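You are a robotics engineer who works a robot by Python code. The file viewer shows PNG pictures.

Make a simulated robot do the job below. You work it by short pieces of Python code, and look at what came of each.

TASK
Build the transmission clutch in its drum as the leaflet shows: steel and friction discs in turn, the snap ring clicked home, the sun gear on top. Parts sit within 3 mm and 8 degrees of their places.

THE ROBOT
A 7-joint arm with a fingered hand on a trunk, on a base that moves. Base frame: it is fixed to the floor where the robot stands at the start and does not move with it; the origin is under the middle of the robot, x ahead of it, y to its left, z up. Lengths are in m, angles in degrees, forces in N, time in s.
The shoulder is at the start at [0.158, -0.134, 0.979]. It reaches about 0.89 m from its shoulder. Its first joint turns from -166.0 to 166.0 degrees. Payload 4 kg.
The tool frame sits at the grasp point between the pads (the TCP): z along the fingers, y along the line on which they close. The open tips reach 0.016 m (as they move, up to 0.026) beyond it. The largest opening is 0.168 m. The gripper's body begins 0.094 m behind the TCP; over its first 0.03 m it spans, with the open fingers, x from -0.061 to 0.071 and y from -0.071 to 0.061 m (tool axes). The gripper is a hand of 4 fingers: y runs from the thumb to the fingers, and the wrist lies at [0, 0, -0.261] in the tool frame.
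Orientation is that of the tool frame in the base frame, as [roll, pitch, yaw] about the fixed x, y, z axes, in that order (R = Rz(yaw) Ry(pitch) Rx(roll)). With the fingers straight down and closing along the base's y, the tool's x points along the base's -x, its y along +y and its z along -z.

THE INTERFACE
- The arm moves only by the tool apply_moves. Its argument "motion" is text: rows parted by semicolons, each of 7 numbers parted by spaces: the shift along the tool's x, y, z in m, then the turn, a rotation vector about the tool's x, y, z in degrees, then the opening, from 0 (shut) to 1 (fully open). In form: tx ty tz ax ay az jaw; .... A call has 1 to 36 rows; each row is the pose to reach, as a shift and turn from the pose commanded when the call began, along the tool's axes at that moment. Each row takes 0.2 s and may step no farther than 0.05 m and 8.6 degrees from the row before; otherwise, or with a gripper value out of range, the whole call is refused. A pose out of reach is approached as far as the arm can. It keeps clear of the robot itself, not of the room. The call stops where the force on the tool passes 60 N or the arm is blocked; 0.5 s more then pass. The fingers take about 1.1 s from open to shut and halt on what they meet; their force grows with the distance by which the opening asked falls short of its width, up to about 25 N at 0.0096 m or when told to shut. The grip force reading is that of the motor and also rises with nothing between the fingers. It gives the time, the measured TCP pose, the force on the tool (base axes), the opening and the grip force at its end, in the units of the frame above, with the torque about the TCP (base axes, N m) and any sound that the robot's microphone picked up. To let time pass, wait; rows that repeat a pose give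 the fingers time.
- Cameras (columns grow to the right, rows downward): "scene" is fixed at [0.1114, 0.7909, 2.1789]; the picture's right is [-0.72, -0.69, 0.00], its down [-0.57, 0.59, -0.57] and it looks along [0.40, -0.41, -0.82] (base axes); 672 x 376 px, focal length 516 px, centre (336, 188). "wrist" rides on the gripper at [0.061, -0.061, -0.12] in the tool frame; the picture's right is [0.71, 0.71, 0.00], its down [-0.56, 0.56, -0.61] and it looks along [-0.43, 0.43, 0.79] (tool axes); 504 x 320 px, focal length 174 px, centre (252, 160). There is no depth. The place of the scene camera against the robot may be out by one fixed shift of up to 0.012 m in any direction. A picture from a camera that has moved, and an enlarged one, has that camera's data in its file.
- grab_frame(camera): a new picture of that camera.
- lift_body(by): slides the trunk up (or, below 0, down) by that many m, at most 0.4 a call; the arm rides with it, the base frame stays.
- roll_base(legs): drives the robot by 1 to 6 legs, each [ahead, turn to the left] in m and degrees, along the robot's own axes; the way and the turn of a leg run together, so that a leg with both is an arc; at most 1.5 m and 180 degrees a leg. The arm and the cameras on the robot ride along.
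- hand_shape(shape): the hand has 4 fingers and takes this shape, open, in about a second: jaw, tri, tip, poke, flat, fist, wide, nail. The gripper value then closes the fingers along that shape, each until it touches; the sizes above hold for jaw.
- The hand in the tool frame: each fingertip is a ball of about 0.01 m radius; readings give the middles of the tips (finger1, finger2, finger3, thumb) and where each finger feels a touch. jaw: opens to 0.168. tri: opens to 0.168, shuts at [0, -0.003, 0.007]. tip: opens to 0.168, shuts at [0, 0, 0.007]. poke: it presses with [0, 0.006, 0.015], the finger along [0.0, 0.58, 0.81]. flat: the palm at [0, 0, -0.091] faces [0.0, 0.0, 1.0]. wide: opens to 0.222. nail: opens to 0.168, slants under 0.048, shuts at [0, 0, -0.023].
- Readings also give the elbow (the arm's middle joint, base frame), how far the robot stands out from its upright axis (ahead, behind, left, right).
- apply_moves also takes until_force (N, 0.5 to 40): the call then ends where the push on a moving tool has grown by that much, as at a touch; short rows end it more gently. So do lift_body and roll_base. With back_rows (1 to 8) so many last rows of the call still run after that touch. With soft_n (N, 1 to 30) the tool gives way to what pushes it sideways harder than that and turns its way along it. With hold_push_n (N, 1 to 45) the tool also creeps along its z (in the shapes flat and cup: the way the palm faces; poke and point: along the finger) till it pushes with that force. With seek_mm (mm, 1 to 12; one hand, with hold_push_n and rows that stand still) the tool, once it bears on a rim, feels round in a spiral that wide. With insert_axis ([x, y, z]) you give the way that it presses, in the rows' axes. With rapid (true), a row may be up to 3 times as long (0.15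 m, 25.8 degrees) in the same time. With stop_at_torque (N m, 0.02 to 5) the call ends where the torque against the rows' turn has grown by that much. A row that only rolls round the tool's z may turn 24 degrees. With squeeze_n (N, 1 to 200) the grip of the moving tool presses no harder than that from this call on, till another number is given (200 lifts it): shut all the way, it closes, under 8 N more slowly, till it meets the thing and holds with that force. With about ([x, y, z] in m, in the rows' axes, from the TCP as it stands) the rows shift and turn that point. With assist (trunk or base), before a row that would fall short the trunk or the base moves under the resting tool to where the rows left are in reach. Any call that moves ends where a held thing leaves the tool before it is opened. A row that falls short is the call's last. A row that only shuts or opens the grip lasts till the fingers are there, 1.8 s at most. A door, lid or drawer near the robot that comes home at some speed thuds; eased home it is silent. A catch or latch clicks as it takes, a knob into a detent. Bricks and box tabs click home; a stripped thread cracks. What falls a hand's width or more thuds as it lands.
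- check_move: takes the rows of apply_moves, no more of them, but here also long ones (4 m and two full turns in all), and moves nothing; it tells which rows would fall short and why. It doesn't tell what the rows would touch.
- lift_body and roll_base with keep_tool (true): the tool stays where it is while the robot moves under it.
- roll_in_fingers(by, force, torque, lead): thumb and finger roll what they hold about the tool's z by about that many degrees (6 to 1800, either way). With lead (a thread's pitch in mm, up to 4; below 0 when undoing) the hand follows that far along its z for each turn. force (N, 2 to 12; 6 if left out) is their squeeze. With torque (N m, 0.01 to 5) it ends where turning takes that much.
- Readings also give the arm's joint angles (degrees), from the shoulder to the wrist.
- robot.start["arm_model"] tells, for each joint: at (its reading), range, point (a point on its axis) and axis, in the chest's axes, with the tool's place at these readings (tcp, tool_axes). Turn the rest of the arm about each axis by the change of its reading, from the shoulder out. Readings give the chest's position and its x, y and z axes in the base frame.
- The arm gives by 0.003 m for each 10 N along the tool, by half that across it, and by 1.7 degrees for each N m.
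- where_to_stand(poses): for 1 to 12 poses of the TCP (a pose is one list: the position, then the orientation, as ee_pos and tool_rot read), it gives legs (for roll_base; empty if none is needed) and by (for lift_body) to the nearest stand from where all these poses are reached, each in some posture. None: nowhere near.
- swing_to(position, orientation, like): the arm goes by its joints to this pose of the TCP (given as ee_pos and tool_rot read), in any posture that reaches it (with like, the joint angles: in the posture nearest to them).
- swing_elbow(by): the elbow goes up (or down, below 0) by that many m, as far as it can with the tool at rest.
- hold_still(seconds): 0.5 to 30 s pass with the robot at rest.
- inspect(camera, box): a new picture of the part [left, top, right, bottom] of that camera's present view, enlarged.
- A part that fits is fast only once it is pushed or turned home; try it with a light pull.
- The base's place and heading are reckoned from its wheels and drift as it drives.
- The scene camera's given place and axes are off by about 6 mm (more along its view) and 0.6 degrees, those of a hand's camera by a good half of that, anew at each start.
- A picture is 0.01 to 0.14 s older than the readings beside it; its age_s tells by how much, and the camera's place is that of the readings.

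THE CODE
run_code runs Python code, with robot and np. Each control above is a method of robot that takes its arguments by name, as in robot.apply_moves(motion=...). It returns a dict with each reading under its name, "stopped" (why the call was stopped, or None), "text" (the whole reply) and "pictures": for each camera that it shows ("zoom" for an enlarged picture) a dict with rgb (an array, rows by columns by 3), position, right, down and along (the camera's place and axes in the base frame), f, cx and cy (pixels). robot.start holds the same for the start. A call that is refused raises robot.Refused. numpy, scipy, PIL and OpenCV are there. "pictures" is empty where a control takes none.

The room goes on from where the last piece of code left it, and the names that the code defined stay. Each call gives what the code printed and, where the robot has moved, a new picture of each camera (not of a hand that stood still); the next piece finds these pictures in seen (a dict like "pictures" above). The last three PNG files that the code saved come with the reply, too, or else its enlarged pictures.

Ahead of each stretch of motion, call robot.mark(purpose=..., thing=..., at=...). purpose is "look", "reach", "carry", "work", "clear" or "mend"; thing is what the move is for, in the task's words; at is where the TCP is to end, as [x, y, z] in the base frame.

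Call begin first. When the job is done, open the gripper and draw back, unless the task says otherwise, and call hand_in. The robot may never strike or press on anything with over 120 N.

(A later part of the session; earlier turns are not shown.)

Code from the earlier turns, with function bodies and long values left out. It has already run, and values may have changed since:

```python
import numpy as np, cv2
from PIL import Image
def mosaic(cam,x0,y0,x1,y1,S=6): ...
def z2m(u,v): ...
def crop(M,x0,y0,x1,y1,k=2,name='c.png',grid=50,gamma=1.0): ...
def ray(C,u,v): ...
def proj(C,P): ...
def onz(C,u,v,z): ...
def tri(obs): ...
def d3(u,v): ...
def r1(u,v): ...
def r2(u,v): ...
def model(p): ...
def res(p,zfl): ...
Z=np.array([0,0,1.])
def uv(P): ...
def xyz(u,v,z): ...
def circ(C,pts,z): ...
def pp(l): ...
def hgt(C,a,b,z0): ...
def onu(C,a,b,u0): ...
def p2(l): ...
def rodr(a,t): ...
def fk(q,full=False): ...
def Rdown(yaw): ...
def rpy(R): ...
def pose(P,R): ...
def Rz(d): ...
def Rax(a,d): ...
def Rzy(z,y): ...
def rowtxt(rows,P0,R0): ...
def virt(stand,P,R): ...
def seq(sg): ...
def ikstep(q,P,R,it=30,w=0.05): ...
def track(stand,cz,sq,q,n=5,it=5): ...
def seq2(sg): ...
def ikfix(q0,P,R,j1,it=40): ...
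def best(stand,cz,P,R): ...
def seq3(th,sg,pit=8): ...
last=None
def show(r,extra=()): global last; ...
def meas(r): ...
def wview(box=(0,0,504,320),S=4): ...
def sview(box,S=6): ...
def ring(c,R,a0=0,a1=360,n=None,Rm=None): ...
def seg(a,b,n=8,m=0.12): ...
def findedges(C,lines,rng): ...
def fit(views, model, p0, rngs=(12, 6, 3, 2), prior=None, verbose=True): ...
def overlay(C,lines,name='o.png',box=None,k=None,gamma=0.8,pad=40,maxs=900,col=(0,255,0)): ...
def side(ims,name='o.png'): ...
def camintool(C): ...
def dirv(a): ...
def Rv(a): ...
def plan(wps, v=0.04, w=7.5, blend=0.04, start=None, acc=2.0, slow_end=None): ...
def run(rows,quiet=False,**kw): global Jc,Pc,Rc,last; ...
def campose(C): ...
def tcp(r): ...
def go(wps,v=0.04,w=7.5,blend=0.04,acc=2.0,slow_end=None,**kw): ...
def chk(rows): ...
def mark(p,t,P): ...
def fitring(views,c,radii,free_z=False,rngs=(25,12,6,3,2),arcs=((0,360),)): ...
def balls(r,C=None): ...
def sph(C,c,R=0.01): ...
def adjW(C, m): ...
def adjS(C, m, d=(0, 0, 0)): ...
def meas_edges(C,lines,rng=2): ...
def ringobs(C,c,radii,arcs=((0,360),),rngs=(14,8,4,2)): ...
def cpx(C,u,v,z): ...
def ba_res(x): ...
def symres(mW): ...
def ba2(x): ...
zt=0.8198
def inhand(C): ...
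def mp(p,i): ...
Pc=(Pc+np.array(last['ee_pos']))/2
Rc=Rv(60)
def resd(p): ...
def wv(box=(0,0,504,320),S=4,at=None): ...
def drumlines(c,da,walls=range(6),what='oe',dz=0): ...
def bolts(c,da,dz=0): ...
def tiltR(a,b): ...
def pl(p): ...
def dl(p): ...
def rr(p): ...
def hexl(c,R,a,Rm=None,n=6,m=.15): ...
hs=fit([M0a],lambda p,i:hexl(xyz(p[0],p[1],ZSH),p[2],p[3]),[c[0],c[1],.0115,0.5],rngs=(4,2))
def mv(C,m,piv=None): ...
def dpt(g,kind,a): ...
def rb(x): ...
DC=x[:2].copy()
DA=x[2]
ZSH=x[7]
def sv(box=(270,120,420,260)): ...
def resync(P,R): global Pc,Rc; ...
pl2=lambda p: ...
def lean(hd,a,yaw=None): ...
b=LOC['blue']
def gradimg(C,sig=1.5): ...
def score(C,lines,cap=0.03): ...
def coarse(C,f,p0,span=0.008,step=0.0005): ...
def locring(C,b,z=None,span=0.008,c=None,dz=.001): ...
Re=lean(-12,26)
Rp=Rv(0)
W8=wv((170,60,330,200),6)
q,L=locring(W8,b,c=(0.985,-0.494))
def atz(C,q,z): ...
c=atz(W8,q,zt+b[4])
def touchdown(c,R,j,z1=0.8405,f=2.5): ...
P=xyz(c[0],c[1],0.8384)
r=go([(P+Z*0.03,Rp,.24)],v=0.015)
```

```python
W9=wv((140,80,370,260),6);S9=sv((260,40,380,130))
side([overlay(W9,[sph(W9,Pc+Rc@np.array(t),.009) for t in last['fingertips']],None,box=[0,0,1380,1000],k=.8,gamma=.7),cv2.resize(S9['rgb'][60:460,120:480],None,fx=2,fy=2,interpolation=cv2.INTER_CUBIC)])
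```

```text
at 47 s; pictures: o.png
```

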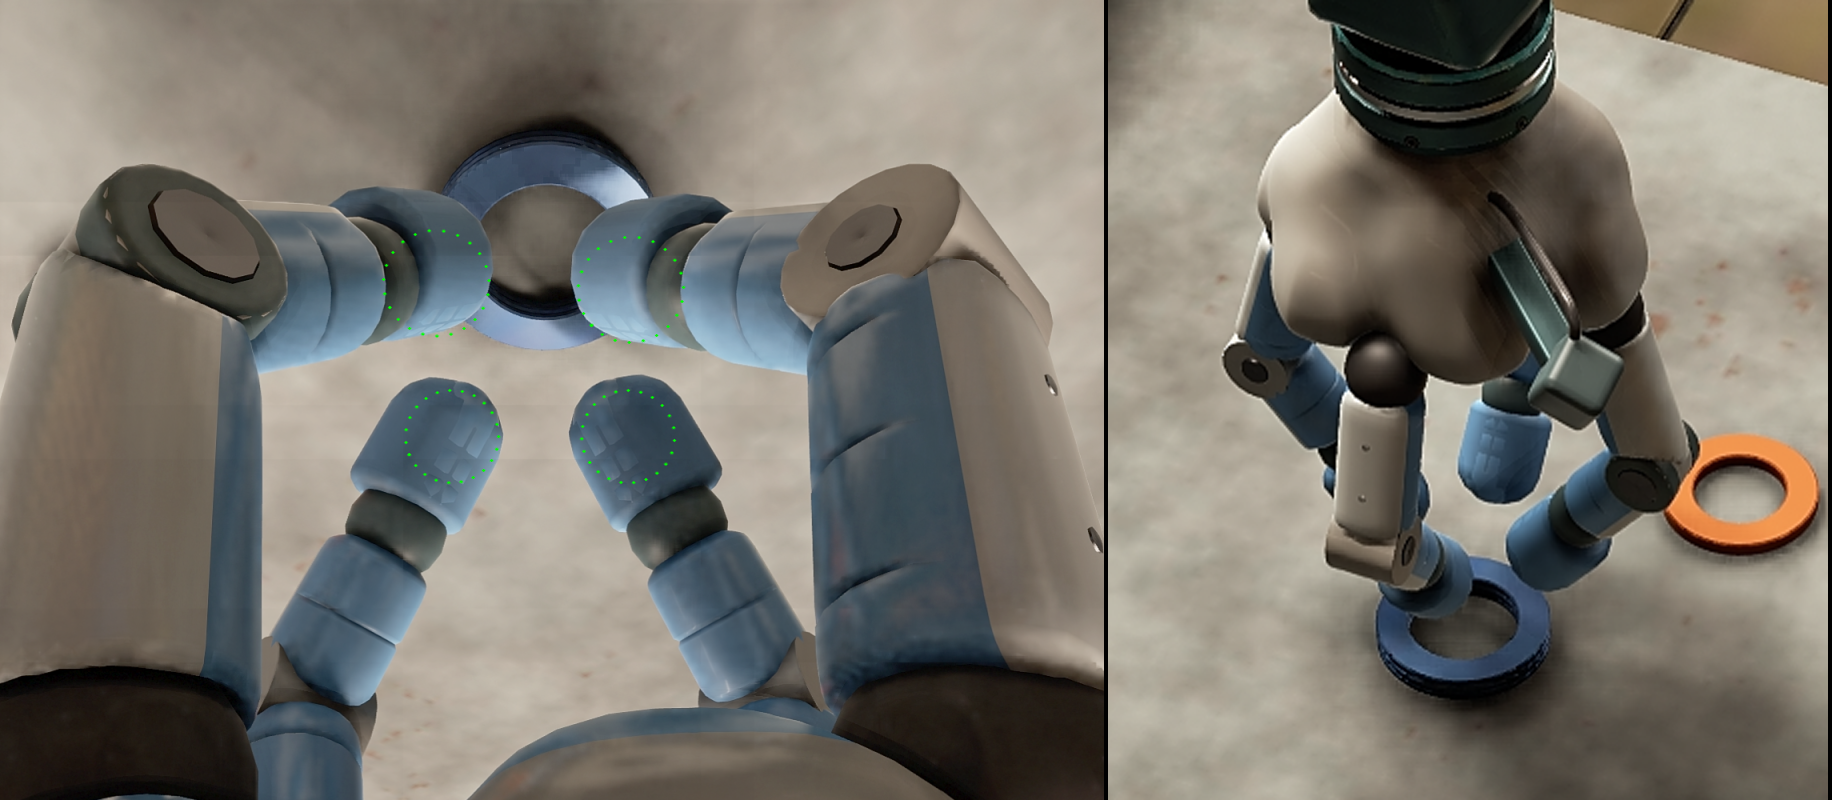

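```python
q,L=locring(W9,b,c=c);c=atz(W9,q,zt+b[4]);print(c)
mark('mend','blue spring ring',xyz(c[0],c[1],0.837))
rows=plan([(xyz(c[0],c[1],0.856),Rp,.38),(xyz(c[0],c[1],0.843),Rp,.38)],v=0.012,blend=0.01,slow_end=1)
run(rows,quiet=True)
r=run([(xyz(c[0],c[1],0.843-0.002*i),Rp,.38) for i in range(1,7)],until_force=3); print(r['fingertips'])
r=run([(Pc,Rc,0.0)]*2,squeeze_n=5,hold_push_n=3); print(r['fingertips'])
```

```text
fit n=90/144 med=0.52 inl=0.72
[ 0.9827 -0.4948  0.8276]
uv [ 0.9827 -0.4953  0.8369] rpy [180.0, -0.2, 111.6] F [ 0.3 -0.6  0.9] T [-0.03, -0.03, 0.01] w 0.0639 g 0.1 q [22.1, -17.2, 53.4, 69.8, -0.4, 56.8, -5.5] STOP stopped in row 5: the force on the tool changed by as much as was asked; the commanded pose now lies on the row's line, as far along as the tool got | touch: [None, None, [-0.0436, 0.0007, 0.0184], None] | joints allow a turn about the tool's z of: [190.0, -170.0] | stopped in row 5: the force on the tool changed by as much as was asked; the commanded pose now lies on the row's line, as far along as the tool got
   cam-tcp [ 0.9834 -0.4953  0.8391] err mm [ 0.7 -0.5  8.1] deg [0.17 0.04 0.01]
[[0.0403, 0.0004, 0.0066], [-0.0006, 0.0411, 0.0074], [-0.0407, 0.0, 0.007], [0.0, -0.0416, 0.0065]]
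uv [ 0.9828 -0.4951  0.8369] rpy [179.9, -0.3, 111.6] F [-0.1 -0.7  3.1] T [-0.02, 0.01, 0.0] w 0.046 g 4.8 q [22.1, -17.2, 53.4, 69.8, -0.5, 56.7, -5.4] | mean force: [0.83, -1.03, 3.09] | touch: [[0.0257, 0.0003, 0.0098], [0.0005, 0.0258, 0.0108], [-0.0249, -0.0004, 0.01], [0.0002, -0.0244, 0.0097]] | joints allow a turn about the tool's z of: [190.0, -170.0]
   cam-tcp [ 0.9834 -0.4951  0.8391] err mm [-0.   0.2  0. ] deg [ 0.04 -0.08 -0.03]
[[0.0317, 0.0004, 0.0064], [0.0006, 0.0332, 0.0068], [-0.0326, -0.0001, 0.0066], [0.0002, -0.0313, 0.0061]]
at 52 s; pictures: scene, wrist
```

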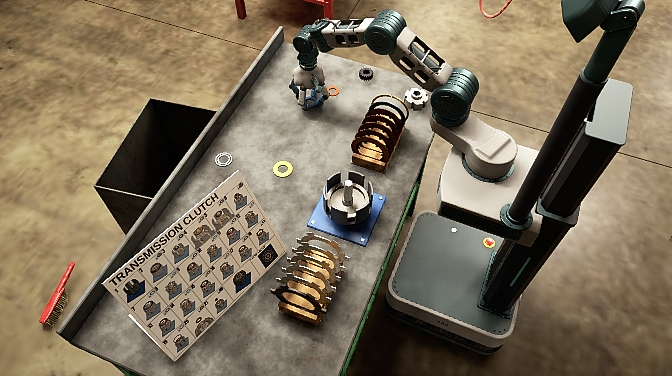

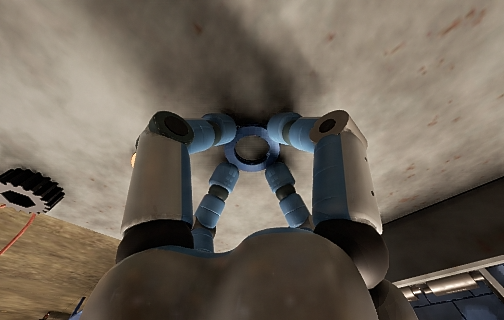

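```python
def sync(R=None,xy=None):
    global Pc,Rc
    P,Rm=tcp(last); P=(P+np.array(last['ee_pos']))/2
    if xy is not None: P=xyz(xy[0],xy[1],P[2])
    Pc=P; Rc=Rm if R is None else R.copy()
sync(Rp,c); print(uv(Pc))
mark('carry','blue spring ring',xyz(*DC,0.90))
r=run([(Pc+Z*d,Rp,0.) for d in (0.004,0.011,0.019,0.027)]); print(r['fingertips'])
```

```text
[ 0.9827 -0.4948  0.838 ]
uv [ 0.9834 -0.4943  0.8481] rpy [180.0, -0.3, 111.6] F [-0.2 -0.5  0.4] T [-0.02, -0.04, -0.01] w 0.0325 g 0.1 q [21.9, -17.0, 52.1, 70.0, -0.5, 57.9, -5.4] STOP stopped in row 4: the held thing left the tool; the commanded pose is now the measured one | joints allow a turn about the tool's z of: [190.0, -170.0] | stopped in row 4: the held thing left the tool; the commanded pose is now the measured one
   cam-tcp [ 0.9819 -0.4945  0.8483] err mm [ -0.8   0.3 -16.7] deg [ 0.26  0.05 -0.02]
[[0.0235, -0.0004, 0.0066], [0.0001, 0.025, 0.0067], [-0.0246, 0.0003, 0.0072], [-0.0002, -0.0258, 0.006]]
at 53 s; pictures: scene, wrist
```

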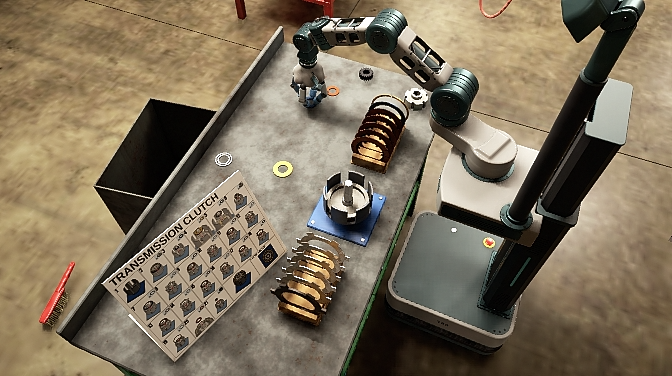

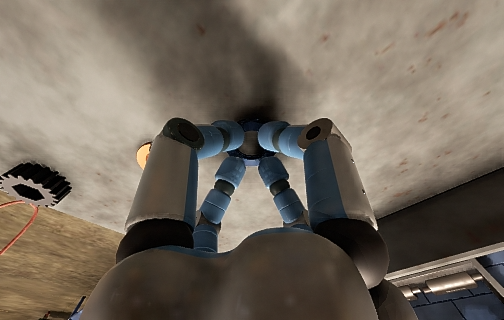

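```python
sync(Rp,c)
mark('mend','blue spring ring',xyz(c[0],c[1],0.85))
r=go([(xyz(c[0],c[1],0.865),Rp,.3)],quiet=True,slow_end=0.5,acc=1)
r=robot.hand_shape(shape='nail'); Jc=1.0; show(r,('fingertips',))
W8=wv((170,60,330,200),6)
q,L=locring(W8,b,c=c);c=atz(W8,q,zt+b[4]);print(c)
r=run([(xyz(c[0],c[1],0.86),Rp,.75),(xyz(c[0],c[1],0.855),Rp,.55),(xyz(c[0],c[1],0.85),Rp,.40)]); print(r['fingertips'])
```

```text
uv [ 0.9839 -0.4946  0.8628] rpy [180.0, -0.3, 111.6] F [-0.  -0.3  0.3] T [0.02, 0.0, 0.02] w 0.1676 g 0.1 q [21.7, -16.7, 50.6, 69.4, -0.6, 60.0, -5.4] | fingertips: [[0.1192, 0.0002, -0.0083], [-0.0004, 0.0905, 0.0076], [-0.1147, 0.0003, -0.0049], [-0.0007, -0.0926, 0.0072]]
  fit n=144/144 med=0.79 inl=0.58
[ 0.982  -0.4969  0.8276]
uv [ 0.9823 -0.4976  0.8484] rpy [180.0, -0.3, 111.6] F [-0.   0.5 -0.2] T [-0.01, 0.01, 0.02] w 0.1076 g 0.1 q [21.9, -16.7, 52.0, 70.1, -0.5, 57.9, -5.7] | joints allow a turn about the tool's z of: [190.0, -170.0]
   cam-tcp [ 0.9836 -0.4953  0.8493] err mm [ 1.6  1.6 -0.7] deg [ 0.24 -0.05 -0.09]
[[0.1235, -0.0002, -0.0134], [-0.0003, 0.0654, 0.0077], [-0.1247, -0.0003, -0.0123], [0.0004, -0.06, 0.0068]]
at 57 s; pictures: scene, wrist, 396_zoom.png, 397_zoom.png, 398_zoom.png
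```

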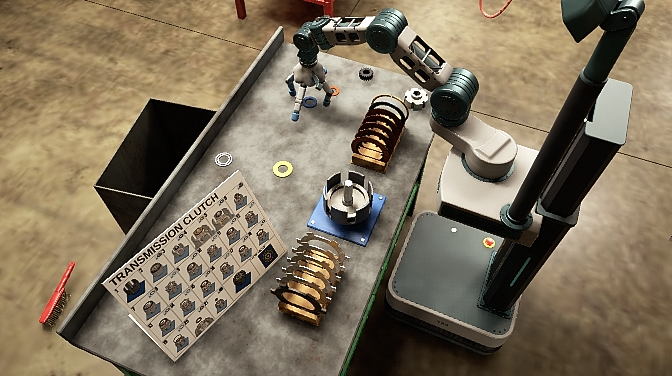

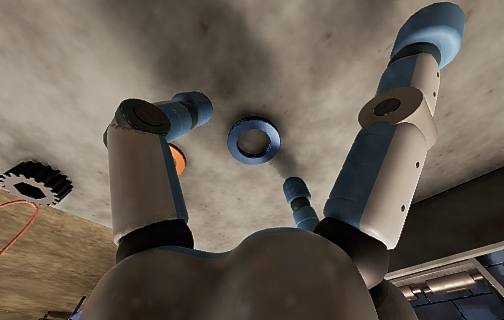

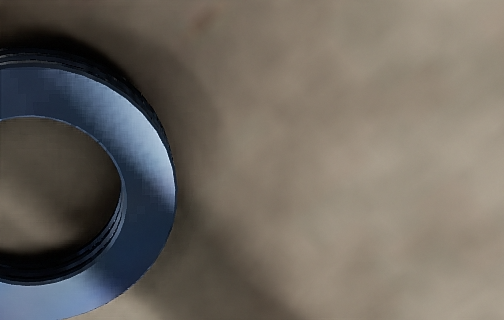

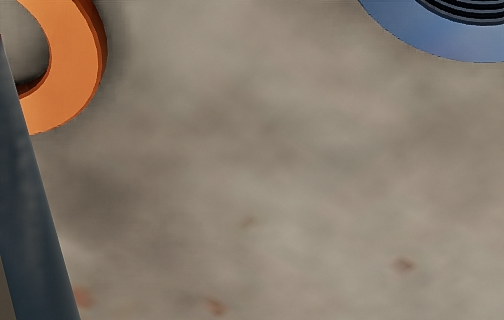

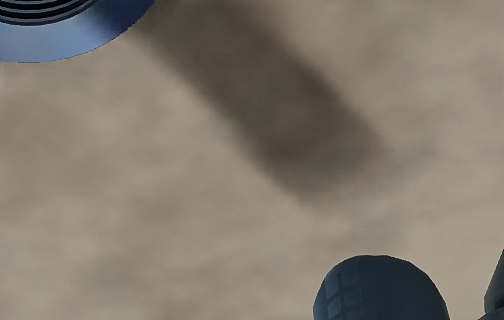

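```python
def tiny(): Image.fromarray(np.zeros((8,8,3),np.uint8)).save('t.png')
r=run([(Pc,Rp,.285)],squeeze_n=10); print(r['fingertips'])
W9=wv((100,60,400,270),4);S9=sv((260,40,380,130))
side([overlay(W9,[sph(W9,Pc+Rc@np.array(t),.009) for t in last['fingertips'][1::2]],None,box=[0,0,1000,840],k=.8,gamma=.7),cv2.resize(S9['rgb'][100:480,110:480],None,fx=1.8,fy=1.8,interpolation=cv2.INTER_CUBIC)])
```

```text
uv [ 0.9823 -0.4977  0.8486] rpy [180.0, -0.3, 111.6] F [-0.2  0.1 -0.8] T [0.0, 0.0, 0.0] w 0.0394 g 0.1 q [21.9, -16.7, 51.9, 70.1, -0.5, 57.9, -5.7] | mean force: [0.11, -0.04, 0.18] | joints allow a turn about the tool's z of: [190.0, -170.0]
   cam-tcp [ 0.9835 -0.4952  0.8494] err mm [ 1.6  1.7 -0.6] deg [ 0.24 -0.07 -0.1 ]
[[0.1202, -0.0001, -0.0087], [-0.0001, 0.0304, -0.0212], [-0.1208, 0.0004, -0.0094], [-0.0002, -0.0305, -0.0218]]
at 59 s; pictures: scene, wrist, o.png
```

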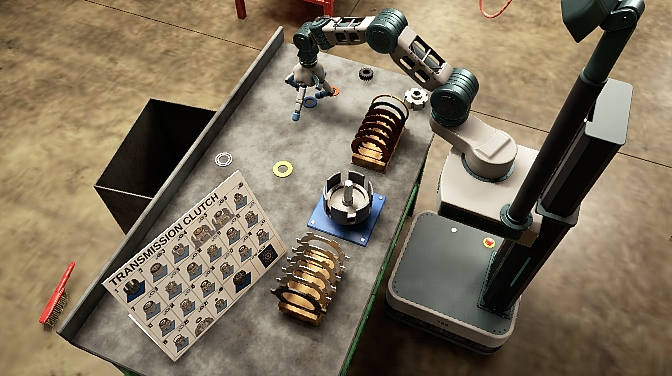

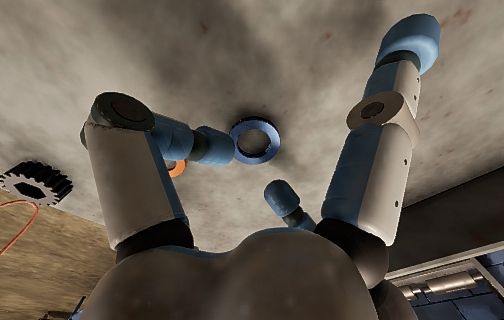

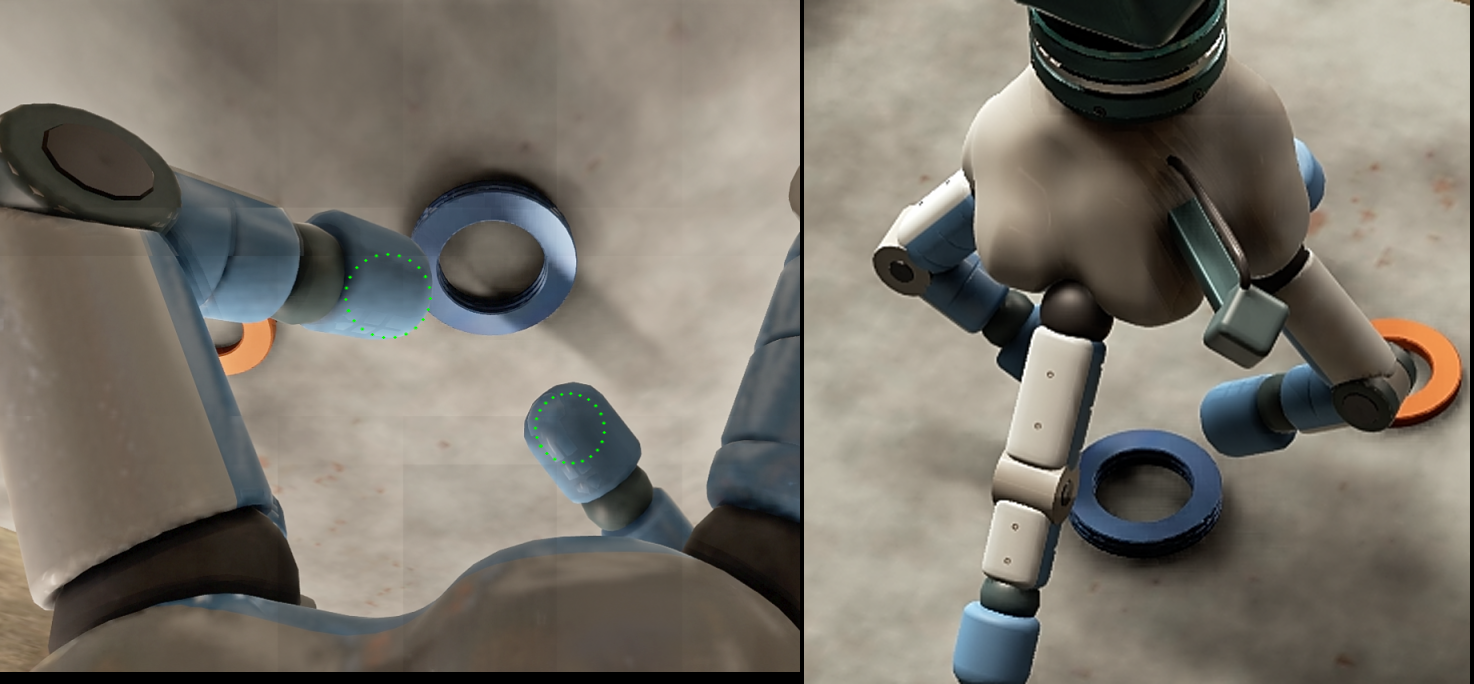

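```python
P=Pc.copy()
r=run([(P-Z*0.003,Rp,.33),(P-Z*0.006,Rp,.33),(P-Z*0.009,Rp,.33),(P-Z*0.009,Rp,.33),(P-Z*0.009,Rp,.33)],until_force=3); print(r['fingertips'])
```

```text
uv [ 0.984  -0.4973  0.8404] rpy [180.0, -0.3, 111.6] F [ 0.6  0.3 -0.5] T [0.01, 0.01, -0.03] w 0.0554 g 0.0 q [21.9, -16.6, 53.0, 70.1, -0.5, 56.9, -5.7] | mean force: [0.05, 0.07, -0.44] | joints allow a turn about the tool's z of: [190.0, -170.0]
   cam-tcp [ 0.9841 -0.498   0.8406] err mm [ 2.1 -1.1 -0.4] deg [ 0.19 -0.1  -0.06]
[[0.1241, -0.0001, -0.0132], [-0.0005, 0.0364, -0.0145], [-0.1237, -0.0003, -0.0119], [-0.0003, -0.0367, -0.0144]]
at 60 s; pictures: scene, wrist
```

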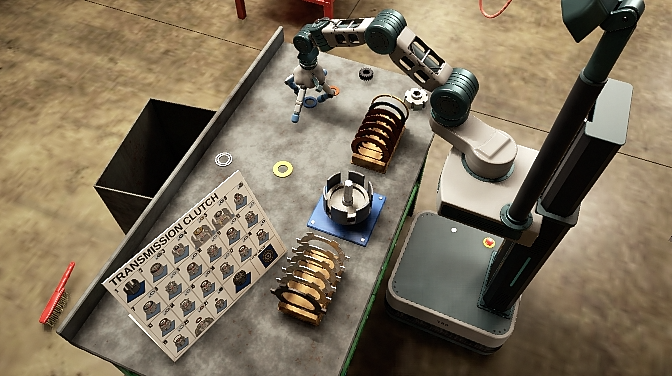

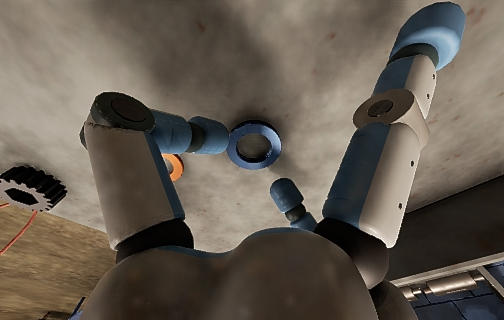

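```python
W8=wv((170,60,330,200),6)
q,L=locring(W8,b,c=c,dz=.003);c2=atz(W8,q,zt+b[4]);print(q,c2);tiny()
c=c2
r=run([(xyz(c[0],c[1],z),Rp,.345) for z in (0.836,0.831,0.826,0.823,0.821,0.819,0.817,0.815,0.813,0.811)],until_force=4); print(r['fingertips'])
```

```text
fit n=139/144 med=0.76 inl=0.56
[ 0.9836 -0.4972  0.8246] [ 0.9821 -0.4958  0.8276]
uv [ 0.982  -0.4962  0.8201] rpy [180.0, -0.3, 111.6] F [1.  0.1 0.4] T [-0.01, 0.0, -0.01] w 0.058 g 0.1 q [21.6, -16.5, 55.1, 70.4, -0.5, 54.5, -5.6] STOP stopped in row 7: the force on the tool changed by as much as was asked; the commanded pose now lies on the row's line, as far along as the tool got | touch: [None, None, None, [-0.0022, -0.0381, -0.0004]] | joints allow a turn about the tool's z of: [190.0, -170.0] | stopped in row 7: the force on the tool changed by as much as was asked; the commanded pose now lies on the row's line, as far along as the tool got
   cam-tcp [ 0.9834 -0.4948  0.8206] err mm [1.3 0.9 9.6] deg [ 0.23  0.01 -0.  ]
[[0.1241, -0.0001, -0.0132], [0.0, 0.0383, -0.0107], [-0.1237, -0.0003, -0.0119], [0.0004, -0.0386, -0.0116]]
at 62 s; pictures: scene, wrist, t.png
```

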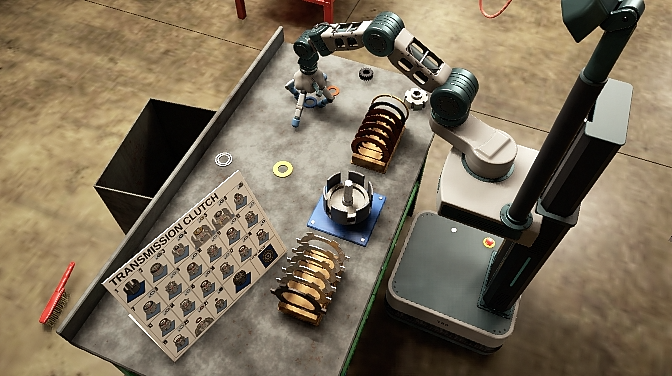

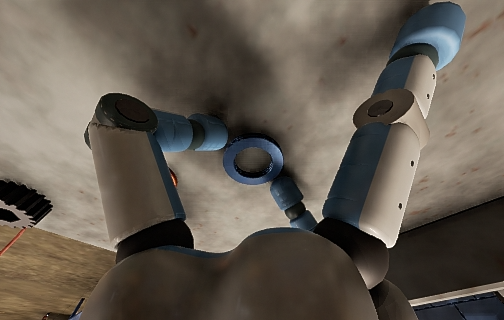

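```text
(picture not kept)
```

```python
sync(Rp,c); z0=Pc[2]; print(z0)
r=run([(xyz(*c,z0-.002),Rp,.322),(xyz(*c,z0-.004),Rp,.303),(xyz(*c,z0-.0055),Rp,.303),(xyz(*c,z0-.0055),Rp,.303),(xyz(*c,z0-.0055),Rp,.303)],until_force=14,squeeze_n=5); print(r['fingertips'])
```

```text
0.8203691806125389
Traceback (most recent call last):
  File "code48", line 3, in <module>
    r=run([(xyz(*c,z0-.002),Rp,.322),(xyz(*c,z0-.004),Rp,.303),(xyz(*c,z0-.0055),Rp,.303),(xyz(*c,z0-.0055),Rp,.303),(xyz(*c,z0-.0055),Rp,.303)],until_force=14,squeeze_n=5); print(r['fingertips'])
            ~~~^^^^^^^^^^^^
TypeError: xyz() takes 3 positional arguments but 4 were given
at 62 s; pictures: none, as the robot has not moved
```

```python
c=c[:2]
r=run([(xyz(*c,z0-.002),Rp,.322),(xyz(*c,z0-.004),Rp,.303),(xyz(*c,z0-.0055),Rp,.303),(xyz(*c,z0-.0055),Rp,.303),(xyz(*c,z0-.0055),Rp,.303)],until_force=14,squeeze_n=5); print(r['fingertips'])
```

```text
uv [ 0.9835 -0.4958  0.8174] rpy [179.8, -0.3, 111.7] F [-1.7 -0.1  8.3] T [-0.02, -0.01, 0.03] w 0.0553 g 5.0 q [21.6, -16.4, 55.6, 70.0, -0.4, 54.2, -5.8] | mean force: [-0.94, 0.28, 7.93] | touch: [[0.1189, -0.0002, -0.0014], None, [-0.12, 0.0001, -0.0023], None] | joints allow a turn about the tool's z of: [190.0, -170.0]
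   cam-tcp [ 0.9832 -0.496   0.8187] err mm [ 1.1 -0.2  3.8] deg [ 0.2  -0.27 -0.05]
[[0.1188, 0.0, -0.0092], [0.0004, 0.0321, -0.017], [-0.1196, 0.0004, -0.0098], [0.0003, -0.0338, -0.0144]]
at 64 s; pictures: scene, wrist
```

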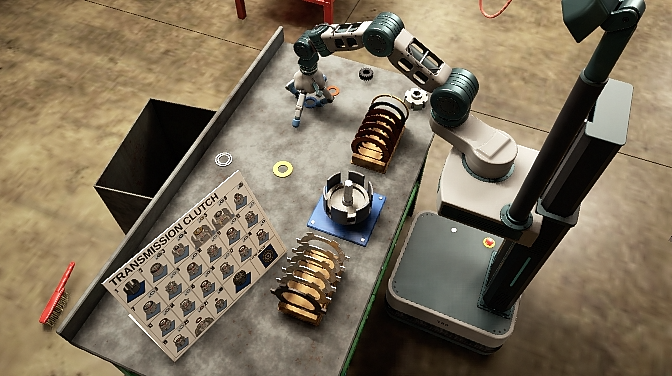

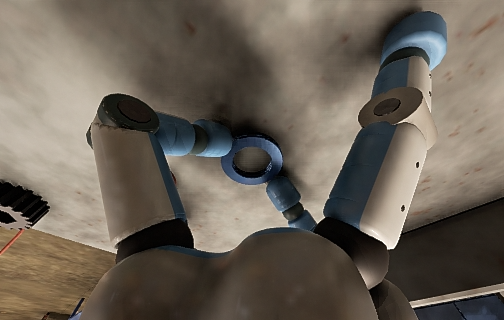

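```python
r=run([(xyz(*c,z0-d),Rp,.303) for d in (.007,.0085,.010,.010,.010)],until_force=14); print(r['fingertips'])
```

```text
uv [ 0.9829 -0.4947  0.8214] rpy [179.8, -0.4, 111.7] F [0.5 0.5 5.2] T [-0.05, 0.02, 0.05] w 0.0539 g 5.1 q [21.5, -16.3, 55.4, 70.0, -0.5, 54.5, -5.7] STOP stopped in row 2: the held thing left the tool; the commanded pose is now the measured one | touch: [[0.1167, -0.0002, 0.0011], None, [-0.1167, 0.0002, -0.0016], None] | joints allow a turn about the tool's z of: [190.0, -170.0] | stopped in row 2: the held thing left the tool; the commanded pose is now the measured one
   cam-tcp [ 0.9842 -0.496   0.8214] err mm [ 2.1 -0.3 11. ] deg [ 0.2  -0.09 -0.14]
[[0.1168, 0.0007, -0.0069], [-0.0001, 0.0314, -0.0171], [-0.1179, -0.0001, -0.0089], [-0.0007, -0.0325, -0.017]]
at 65 s; pictures: scene, wrist
```

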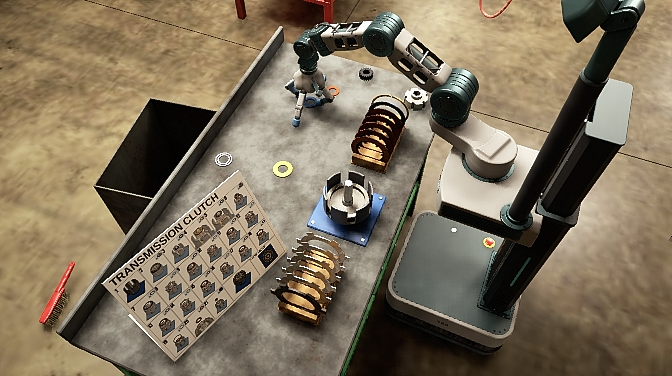

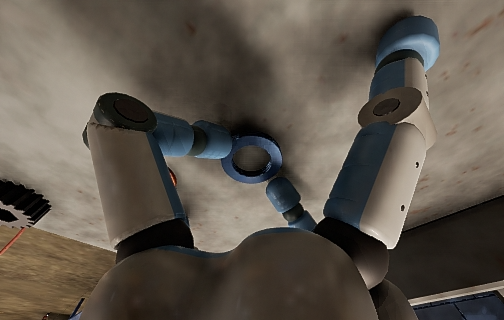

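```python
sync(Rp,c)
def xpose(cen,a,off,alpha,ztip):
    # two neighbouring fingers (2 and 3) pinch a ring at cen; ztip = height of their middles
    d=dirv(a-45); R=Rax(np.cross(Z,d),alpha)@Rv(a)
    m=np.array([-off/np.sqrt(2),off/np.sqrt(2),0.007])
    return xyz(cen[0],cen[1],ztip)-R@m,R
P1,R1=xpose(c,30,.0345,3,0.862)
print(uv(R1@np.array([0,.049,.007])),uv(R1@np.array([0,-.049,.007])))
mark('mend','blue spring ring',xpose(c,30,.0345,3,0.831)[0])
r=go([(Pc+Z*0.02,Rp,.42),(P1,R1,.6)],blend=0.015,squeeze_n=200,quiet=True,acc=1)
r=robot.hand_shape(shape='jaw'); Jc=1.0; show(r,('fingertips',))
W8=wv((170,90,330,230),6)
q,L=locring(W8,b,c=c,dz=.003);c2=atz(W8,q,zt+b[4]);print(q,c2);overlay(W8,L,maxs=300);
```

```text
[ 0.042   0.0246 -0.0088] [-0.0427 -0.0244 -0.0052]
uv [ 0.9501 -0.4861  0.8654] rpy [-178.2, -2.1, 141.5] F [0.9 1.1 0.6] T [0.03, -0.01, -0.03] w 0.1679 g 0.2 q [25.5, -22.0, 46.2, 76.9, -1.4, 59.6, -33.1] | fingertips: [[0.0943, 0.0008, 0.0065], [-0.0001, 0.0925, 0.0073], [-0.0948, 0.0009, 0.0062], [0.0003, -0.0927, 0.0072]]
  fit n=144/144 med=0.95 inl=0.51
[ 0.9836 -0.4974  0.8263] [ 0.9827 -0.4971  0.8276]
at 67 s; pictures: scene, wrist, o.png
```

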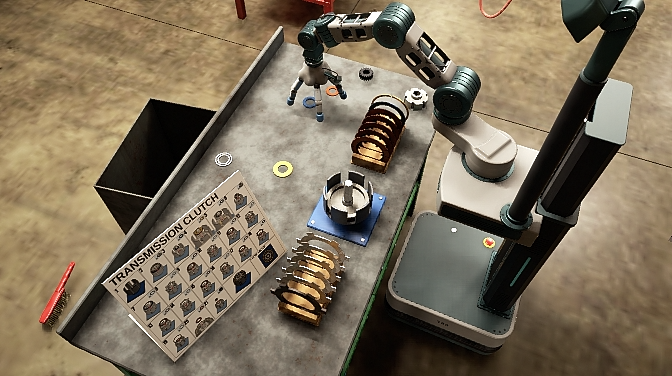

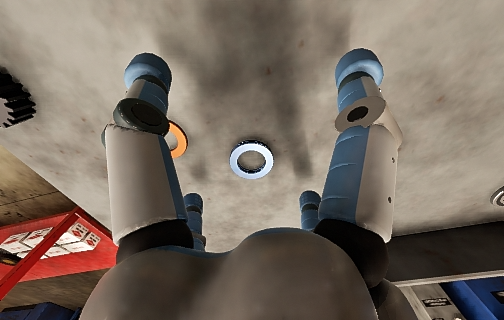

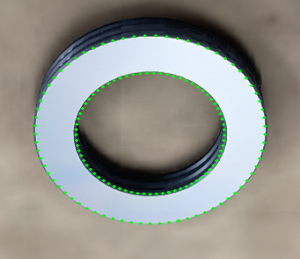

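```python
c=c2[:2]
P2,R1=xpose(c,30,.0345,3,0.836)
run([(P2+Z*.018,R1,.75),(P2+Z*.009,R1,.6),(P2+Z*.003,R1,.56),(P2,R1,.56)],quiet=True)
r=run([(P2-Z*.0015*i,R1,.56) for i in range(1,7)],until_force=2.5); print(r['fingertips'])
sync(R1,uv(P2))
r=run([(Pc,Rc,0.38)]*3,squeeze_n=5); print(r['fingertips'])
```

```text
uv [ 0.9516 -0.4888  0.84  ] rpy [-178.2, -2.1, 141.5] F [-1.   0.4  1.2] T [-0.02, -0.06, 0.03] w 0.0941 g 0.0 q [25.4, -21.8, 49.4, 77.0, -1.2, 56.3, -33.5] STOP stopped in row 3: the force on the tool changed by as much as was asked; the commanded pose now lies on the row's line, as far along as the tool got | touch: [None, None, [-0.0614, 0.0068, 0.0172], None] | joints allow a turn about the tool's z of: [220.0, -140.0] | stopped in row 3: the force on the tool changed by as much as was asked; the commanded pose now lies on the row's line, as far along as the tool got
   cam-tcp [ 0.9514 -0.4878  0.8403] err mm [1.6 0.5 4.5] deg [ 0.05 -0.35 -0.09]
[[0.0573, 0.0, 0.0069], [0.0005, 0.0558, 0.0066], [-0.0574, 0.0007, 0.0072], [-0.0004, -0.0562, 0.0071]]
uv [ 0.9533 -0.4887  0.841 ] rpy [-178.4, -2.0, 141.5] F [ 1.4 -0.1  1.4] T [0.02, -0.08, 0.03] w 0.069 g 5.1 q [25.5, -21.8, 49.3, 77.0, -1.2, 56.2, -33.5] | mean force: [0.84, 0.09, 2.14] | touch: [None, [-0.0045, 0.0398, 0.0112], [-0.0403, 0.0027, 0.0111], None] | joints allow a turn about the tool's z of: [220.0, -140.0]
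   cam-tcp [ 0.9528 -0.4889  0.841 ] err mm [ 3.  -0.6  0.8] deg [-0.04 -0.4  -0.11]
[[0.0394, -0.0001, 0.0048], [-0.0004, 0.044, 0.0064], [-0.0451, 0.001, 0.0064], [0.0006, -0.0417, 0.0058]]
at 75 s; pictures: scene, wrist
```

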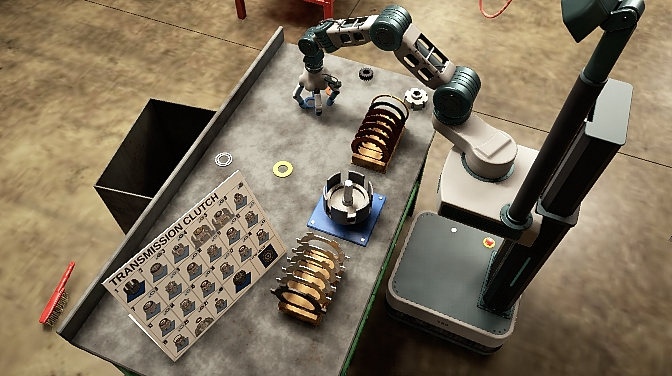

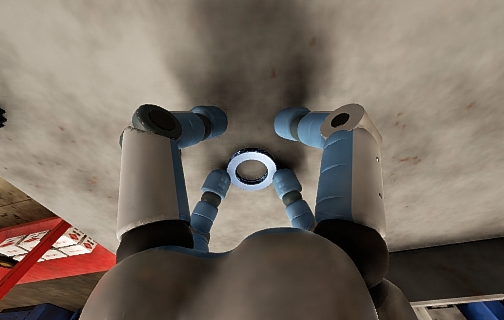

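```python
P=Pc.copy()
r=run([(P+Z*d,R1,0.38) for d in (0.002,0.005,0.009,0.014,0.02,0.025)]); print(r['fingertips'])
```

```text
uv [ 0.9519 -0.4894  0.8653] rpy [-178.2, -2.2, 141.6] F [-1.4 -0.7 -0.2] T [0.02, -0.02, -0.02] w 0.0636 g 0.2 q [25.3, -21.5, 46.5, 76.7, -1.4, 59.4, -33.4] | joints allow a turn about the tool's z of: [220.0, -140.0]
   cam-tcp [ 0.9511 -0.4888  0.865 ] err mm [ 1.3 -0.5 -0.2] deg [ 0.07 -0.26 -0.17]
[[0.0418, -0.0007, 0.0065], [-0.0006, 0.0422, 0.006], [-0.041, 0.0005, 0.0072], [-0.0002, -0.041, 0.0072]]
at 77 s; pictures: scene, wrist
```

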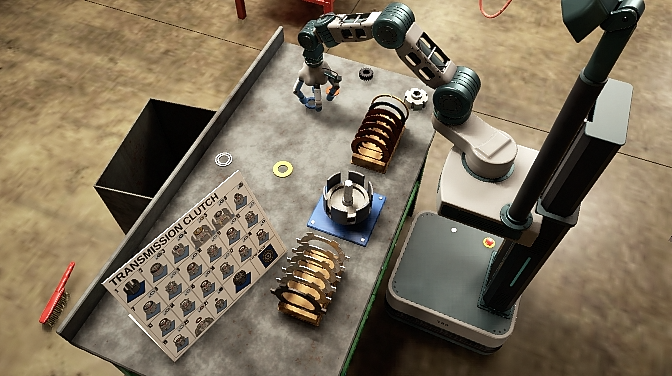

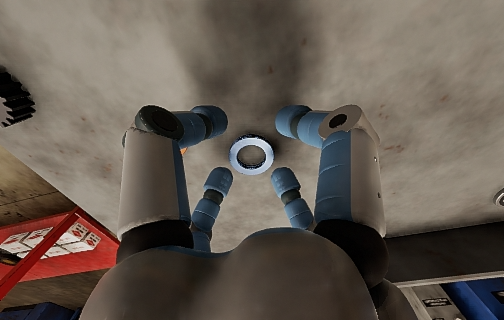

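```python
W8=wv((170,90,330,230),6)
q,L=locring(W8,b,c=c,dz=.003,span=.01);c2=atz(W8,q,zt+b[4]);print(q,c2);tiny()
c=c2[:2]; Rp=Rv(30)
mark('mend','blue spring ring',xyz(*c,0.8425))
go([(xyz(*c,0.855),Rp,.21),(xyz(*c,0.8485),Rp,.21)],v=0.012,blend=0.005,squeeze_n=200)
print(last['fingertips'])
W8=wv((190,90,320,210),6)
q,L=locring(W8,b,c=c,dz=.003,span=.004);c2=atz(W8,q,zt+b[4]);print(q,c2);overlay(W8,L+[sph(W8,Pc+Rc@np.array(t),.008) for t in last['fingertips']],maxs=600);
```

```text
fit n=144/144 med=0.79 inl=0.56
[ 0.9757 -0.4967  0.8231] [ 0.9729 -0.4959  0.8276]
uv [ 0.9742 -0.497   0.8476] rpy [179.8, -0.2, 141.5] F [ 0.1  1.  -0.1] T [0.02, 0.0, 0.0] w 0.0354 g 0.1 q [24.7, -20.3, 50.8, 72.6, -0.6, 56.6, -34.8] | joints allow a turn about the tool's z of: [220.0, -140.0]
   cam-tcp [ 0.9755 -0.4965  0.8487] err mm [ 2.6 -0.6  0.2] deg [ 0.24 -0.1  -0.13]
[[0.021, 0.0001, 0.0044], [0.0007, 0.0208, 0.0044], [-0.021, 0.0001, 0.0039], [0.0002, -0.0224, 0.0038]]
  fit n=85/144 med=0.59 inl=0.72
[ 0.9743 -0.495   0.8271] [ 0.974  -0.4949  0.8276]
at 78 s; pictures: scene, wrist, t.png, o.png
```

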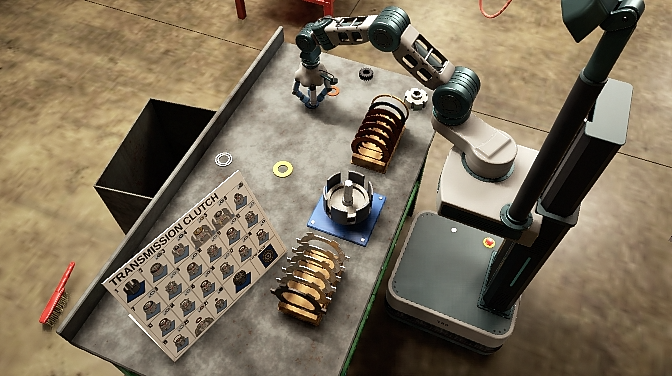

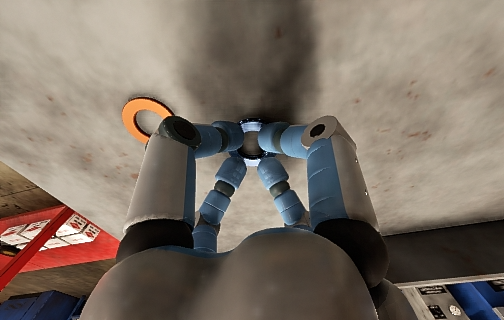

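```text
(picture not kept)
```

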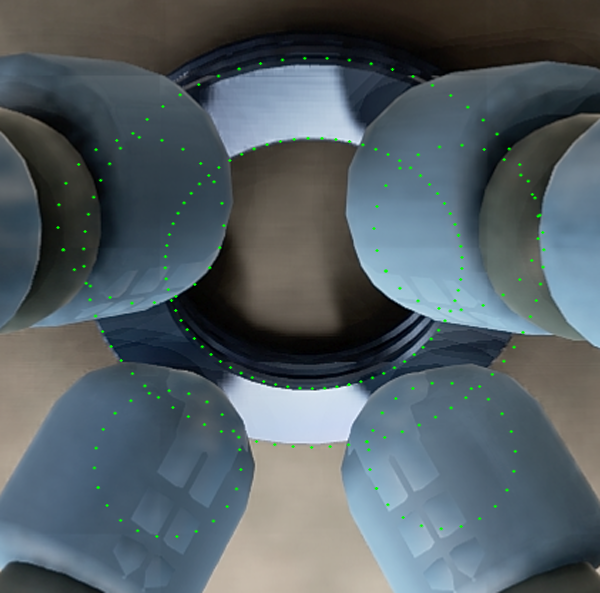

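```python
c=c2[:2]
r=run([(xyz(*c,0.847),Rp,.235)]*3); print(r['fingertips'])
```

```text
uv [ 0.9754 -0.4957  0.8461] rpy [179.7, -0.2, 141.5] F [ 0.3 -0.1 -0.6] T [0.02, 0.03, -0.02] w 0.0389 g 0.1 q [24.5, -20.2, 51.1, 72.2, -0.6, 56.5, -34.7] | mean force: [-0.11, -0.19, -0.06] | joints allow a turn about the tool's z of: [220.0, -140.0]
   cam-tcp [ 0.9748 -0.4954  0.8466] err mm [ 0.8 -0.5 -0.4] deg [ 0.34 -0.14 -0.19]
[[0.0289, 0.0002, 0.0068], [-0.0006, 0.0296, 0.0075], [-0.0292, -0.0001, 0.0069], [-0.0003, -0.0285, 0.0074]]
at 79 s; pictures: scene, wrist
```

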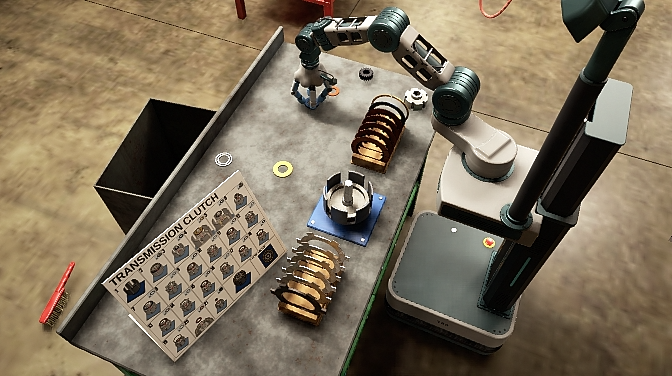

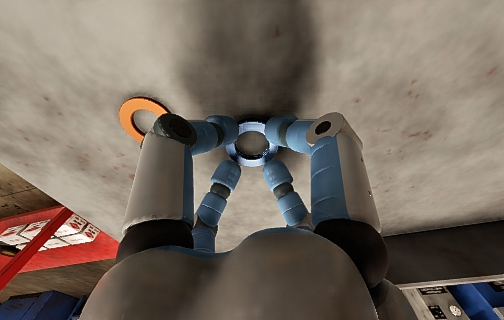

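```python
r=run([(xyz(*c,0.847-0.001*i),Rp,.235) for i in range(1,9)],until_force=1.8); print(r['fingertips'])
sync(Rp,c); print(Pc[2])
r=run([(Pc+Z*.0003,Rp,0.0)]*2,squeeze_n=4); print(r['fingertips'])
```

```text
uv [ 0.9762 -0.4946  0.8435] rpy [179.7, -0.2, 141.5] F [-0.2 -0.   1.5] T [-0.02, 0.01, -0.01] w 0.0394 g 0.1 q [24.4, -20.1, 51.5, 72.3, -0.6, 56.2, -34.7] STOP stopped in row 6: the force on the tool changed by as much as was asked; the commanded pose now lies on the row's line, as far along as the tool got | touch: [None, [-0.0001, 0.0256, 0.0155], None, [0.0001, -0.0259, 0.0149]] | joints allow a turn about the tool's z of: [220.0, -140.0] | stopped in row 6: the force on the tool changed by as much as was asked; the commanded pose now lies on the row's line, as far along as the tool got
   cam-tcp [ 0.9758 -0.4947  0.8441] err mm [1.8 0.2 5.1] deg [ 0.24 -0.12 -0.14]
[[0.0289, 0.0002, 0.0068], [-0.0006, 0.0296, 0.0075], [-0.0292, -0.0001, 0.0069], [-0.0003, -0.0285, 0.0074]]
0.8437893157560536
uv [ 0.9767 -0.4952  0.8449] rpy [179.7, -0.2, 141.5] F [-0.4 -0.   2.6] T [0.02, -0.01, 0.03] w 0.0302 g 3.8 q [24.5, -20.1, 51.3, 72.3, -0.6, 56.3, -34.7] | touch: [[0.0253, -0.0015, 0.0182], [0.0017, 0.026, 0.0176], [-0.0265, 0.001, 0.0181], [-0.0018, -0.0261, 0.0173]] | joints allow a turn about the tool's z of: [220.0, -140.0]
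   cam-tcp [ 0.9759 -0.4943  0.8444] err mm [1.9 0.7 0.3] deg [ 0.32 -0.09 -0.21]
[[0.0255, 0.0006, 0.0067], [-0.0003, 0.025, 0.0072], [-0.0255, -0.0004, 0.0066], [0.001, -0.0247, 0.0073]]
at 82 s; pictures: scene, wrist
```

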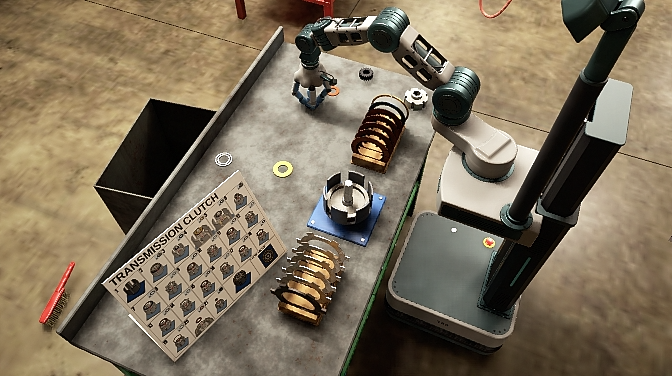

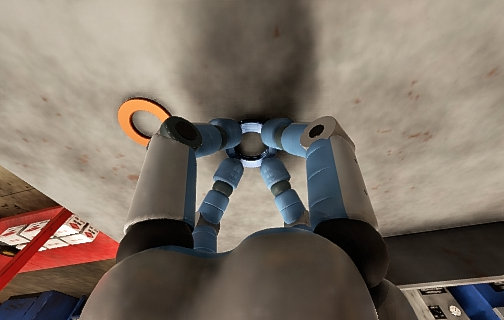

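```python
P=Pc.copy()
r=run([(P+Z*d,Rp,0.) for d in (0.0015,0.004,0.008,0.013,0.018)]); print(r['fingertips'])
```

```text
uv [ 0.976  -0.4961  0.8602] rpy [179.7, -0.2, 141.5] F [-0.7  0.3 -0.1] T [-0.03, 0.01, 0.02] w 0.0312 g 4.6 q [24.4, -20.0, 49.4, 72.2, -0.6, 58.3, -34.7] | touch: [[0.026, -0.0012, 0.0184], [0.0014, 0.0262, 0.0179], [-0.0251, 0.0012, 0.0175], [-0.0027, -0.0258, 0.0169]] | joints allow a turn about the tool's z of: [220.0, -140.0]
   cam-tcp [ 0.976  -0.496   0.8605] err mm [ 2.  -1.1 -1.6] deg [ 0.23 -0.04 -0.25]
[[0.0255, 0.0006, 0.0067], [-0.0003, 0.025, 0.0072], [-0.0255, -0.0004, 0.0066], [0.001, -0.0247, 0.0073]]
at 83 s; pictures: scene, wrist
```

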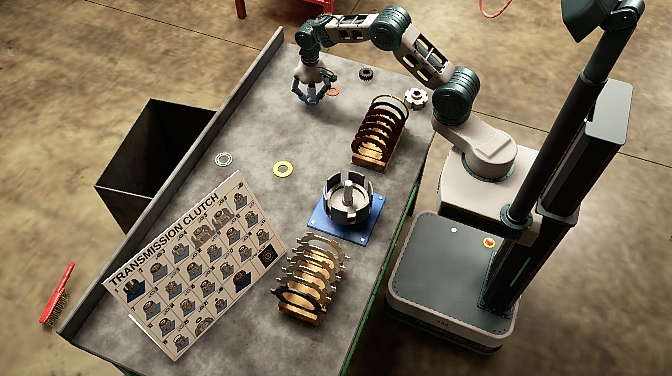

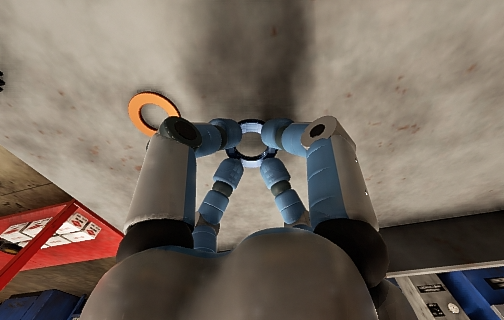

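```python
Pc=Pc+xyz(.0015,-.0003,0)
R2=Rv(60+DA)
mark('carry','blue spring ring',xyz(*DC,0.90))
rows=plan([(xyz(0.965,-0.48,0.90),Rp,0),(xyz(0.86,-0.34,1.002),R2,0),(xyz(*DC,1.002),R2,0)],blend=0.06,v=0.035); chk(rows)
r=run(rows)
W=wv((150,0,370,230),6);S=sv()
hexR=hs[2]
L=[ring(Pc-Z*.0158,b[2]),ring(Pc-Z*.0158,b[3])]
side([overlay(W,L+drumlines(DC,DA,(2,3),'oie')+hexl(xyz(*DC,ZSH),hexR,DA),None,box=[100,150,1200,1200],k=.8,gamma=.6),overlay(S,L+hexl(xyz(*DC,ZSH),hexR,DA),None,maxs=600,pad=70)])
```

```text
check: every row is in reach
uv [ 0.6891 -0.1166  1.    ] rpy [179.6, -0.1, 172.0] F [-0.4 -0.6  0.5] T [0.0, -0.01, 0.0] w 0.0312 g 4.3 q [-2.0, -54.1, 2.0, 114.9, -0.1, 62.7, -5.2] | touch: [[0.0255, -0.0006, 0.0176], [0.0009, 0.026, 0.017], [-0.0262, 0.0021, 0.0187], [-0.0025, -0.0255, 0.017]] | joints allow a turn about the tool's z of: [190.0, -170.0]
   cam-tcp [ 0.6892 -0.117   1.0016] err mm [-2.1  0.  -0.4] deg [ 0.26 -0.24 -0.03]
at 87 s; pictures: scene, wrist, o.png
```

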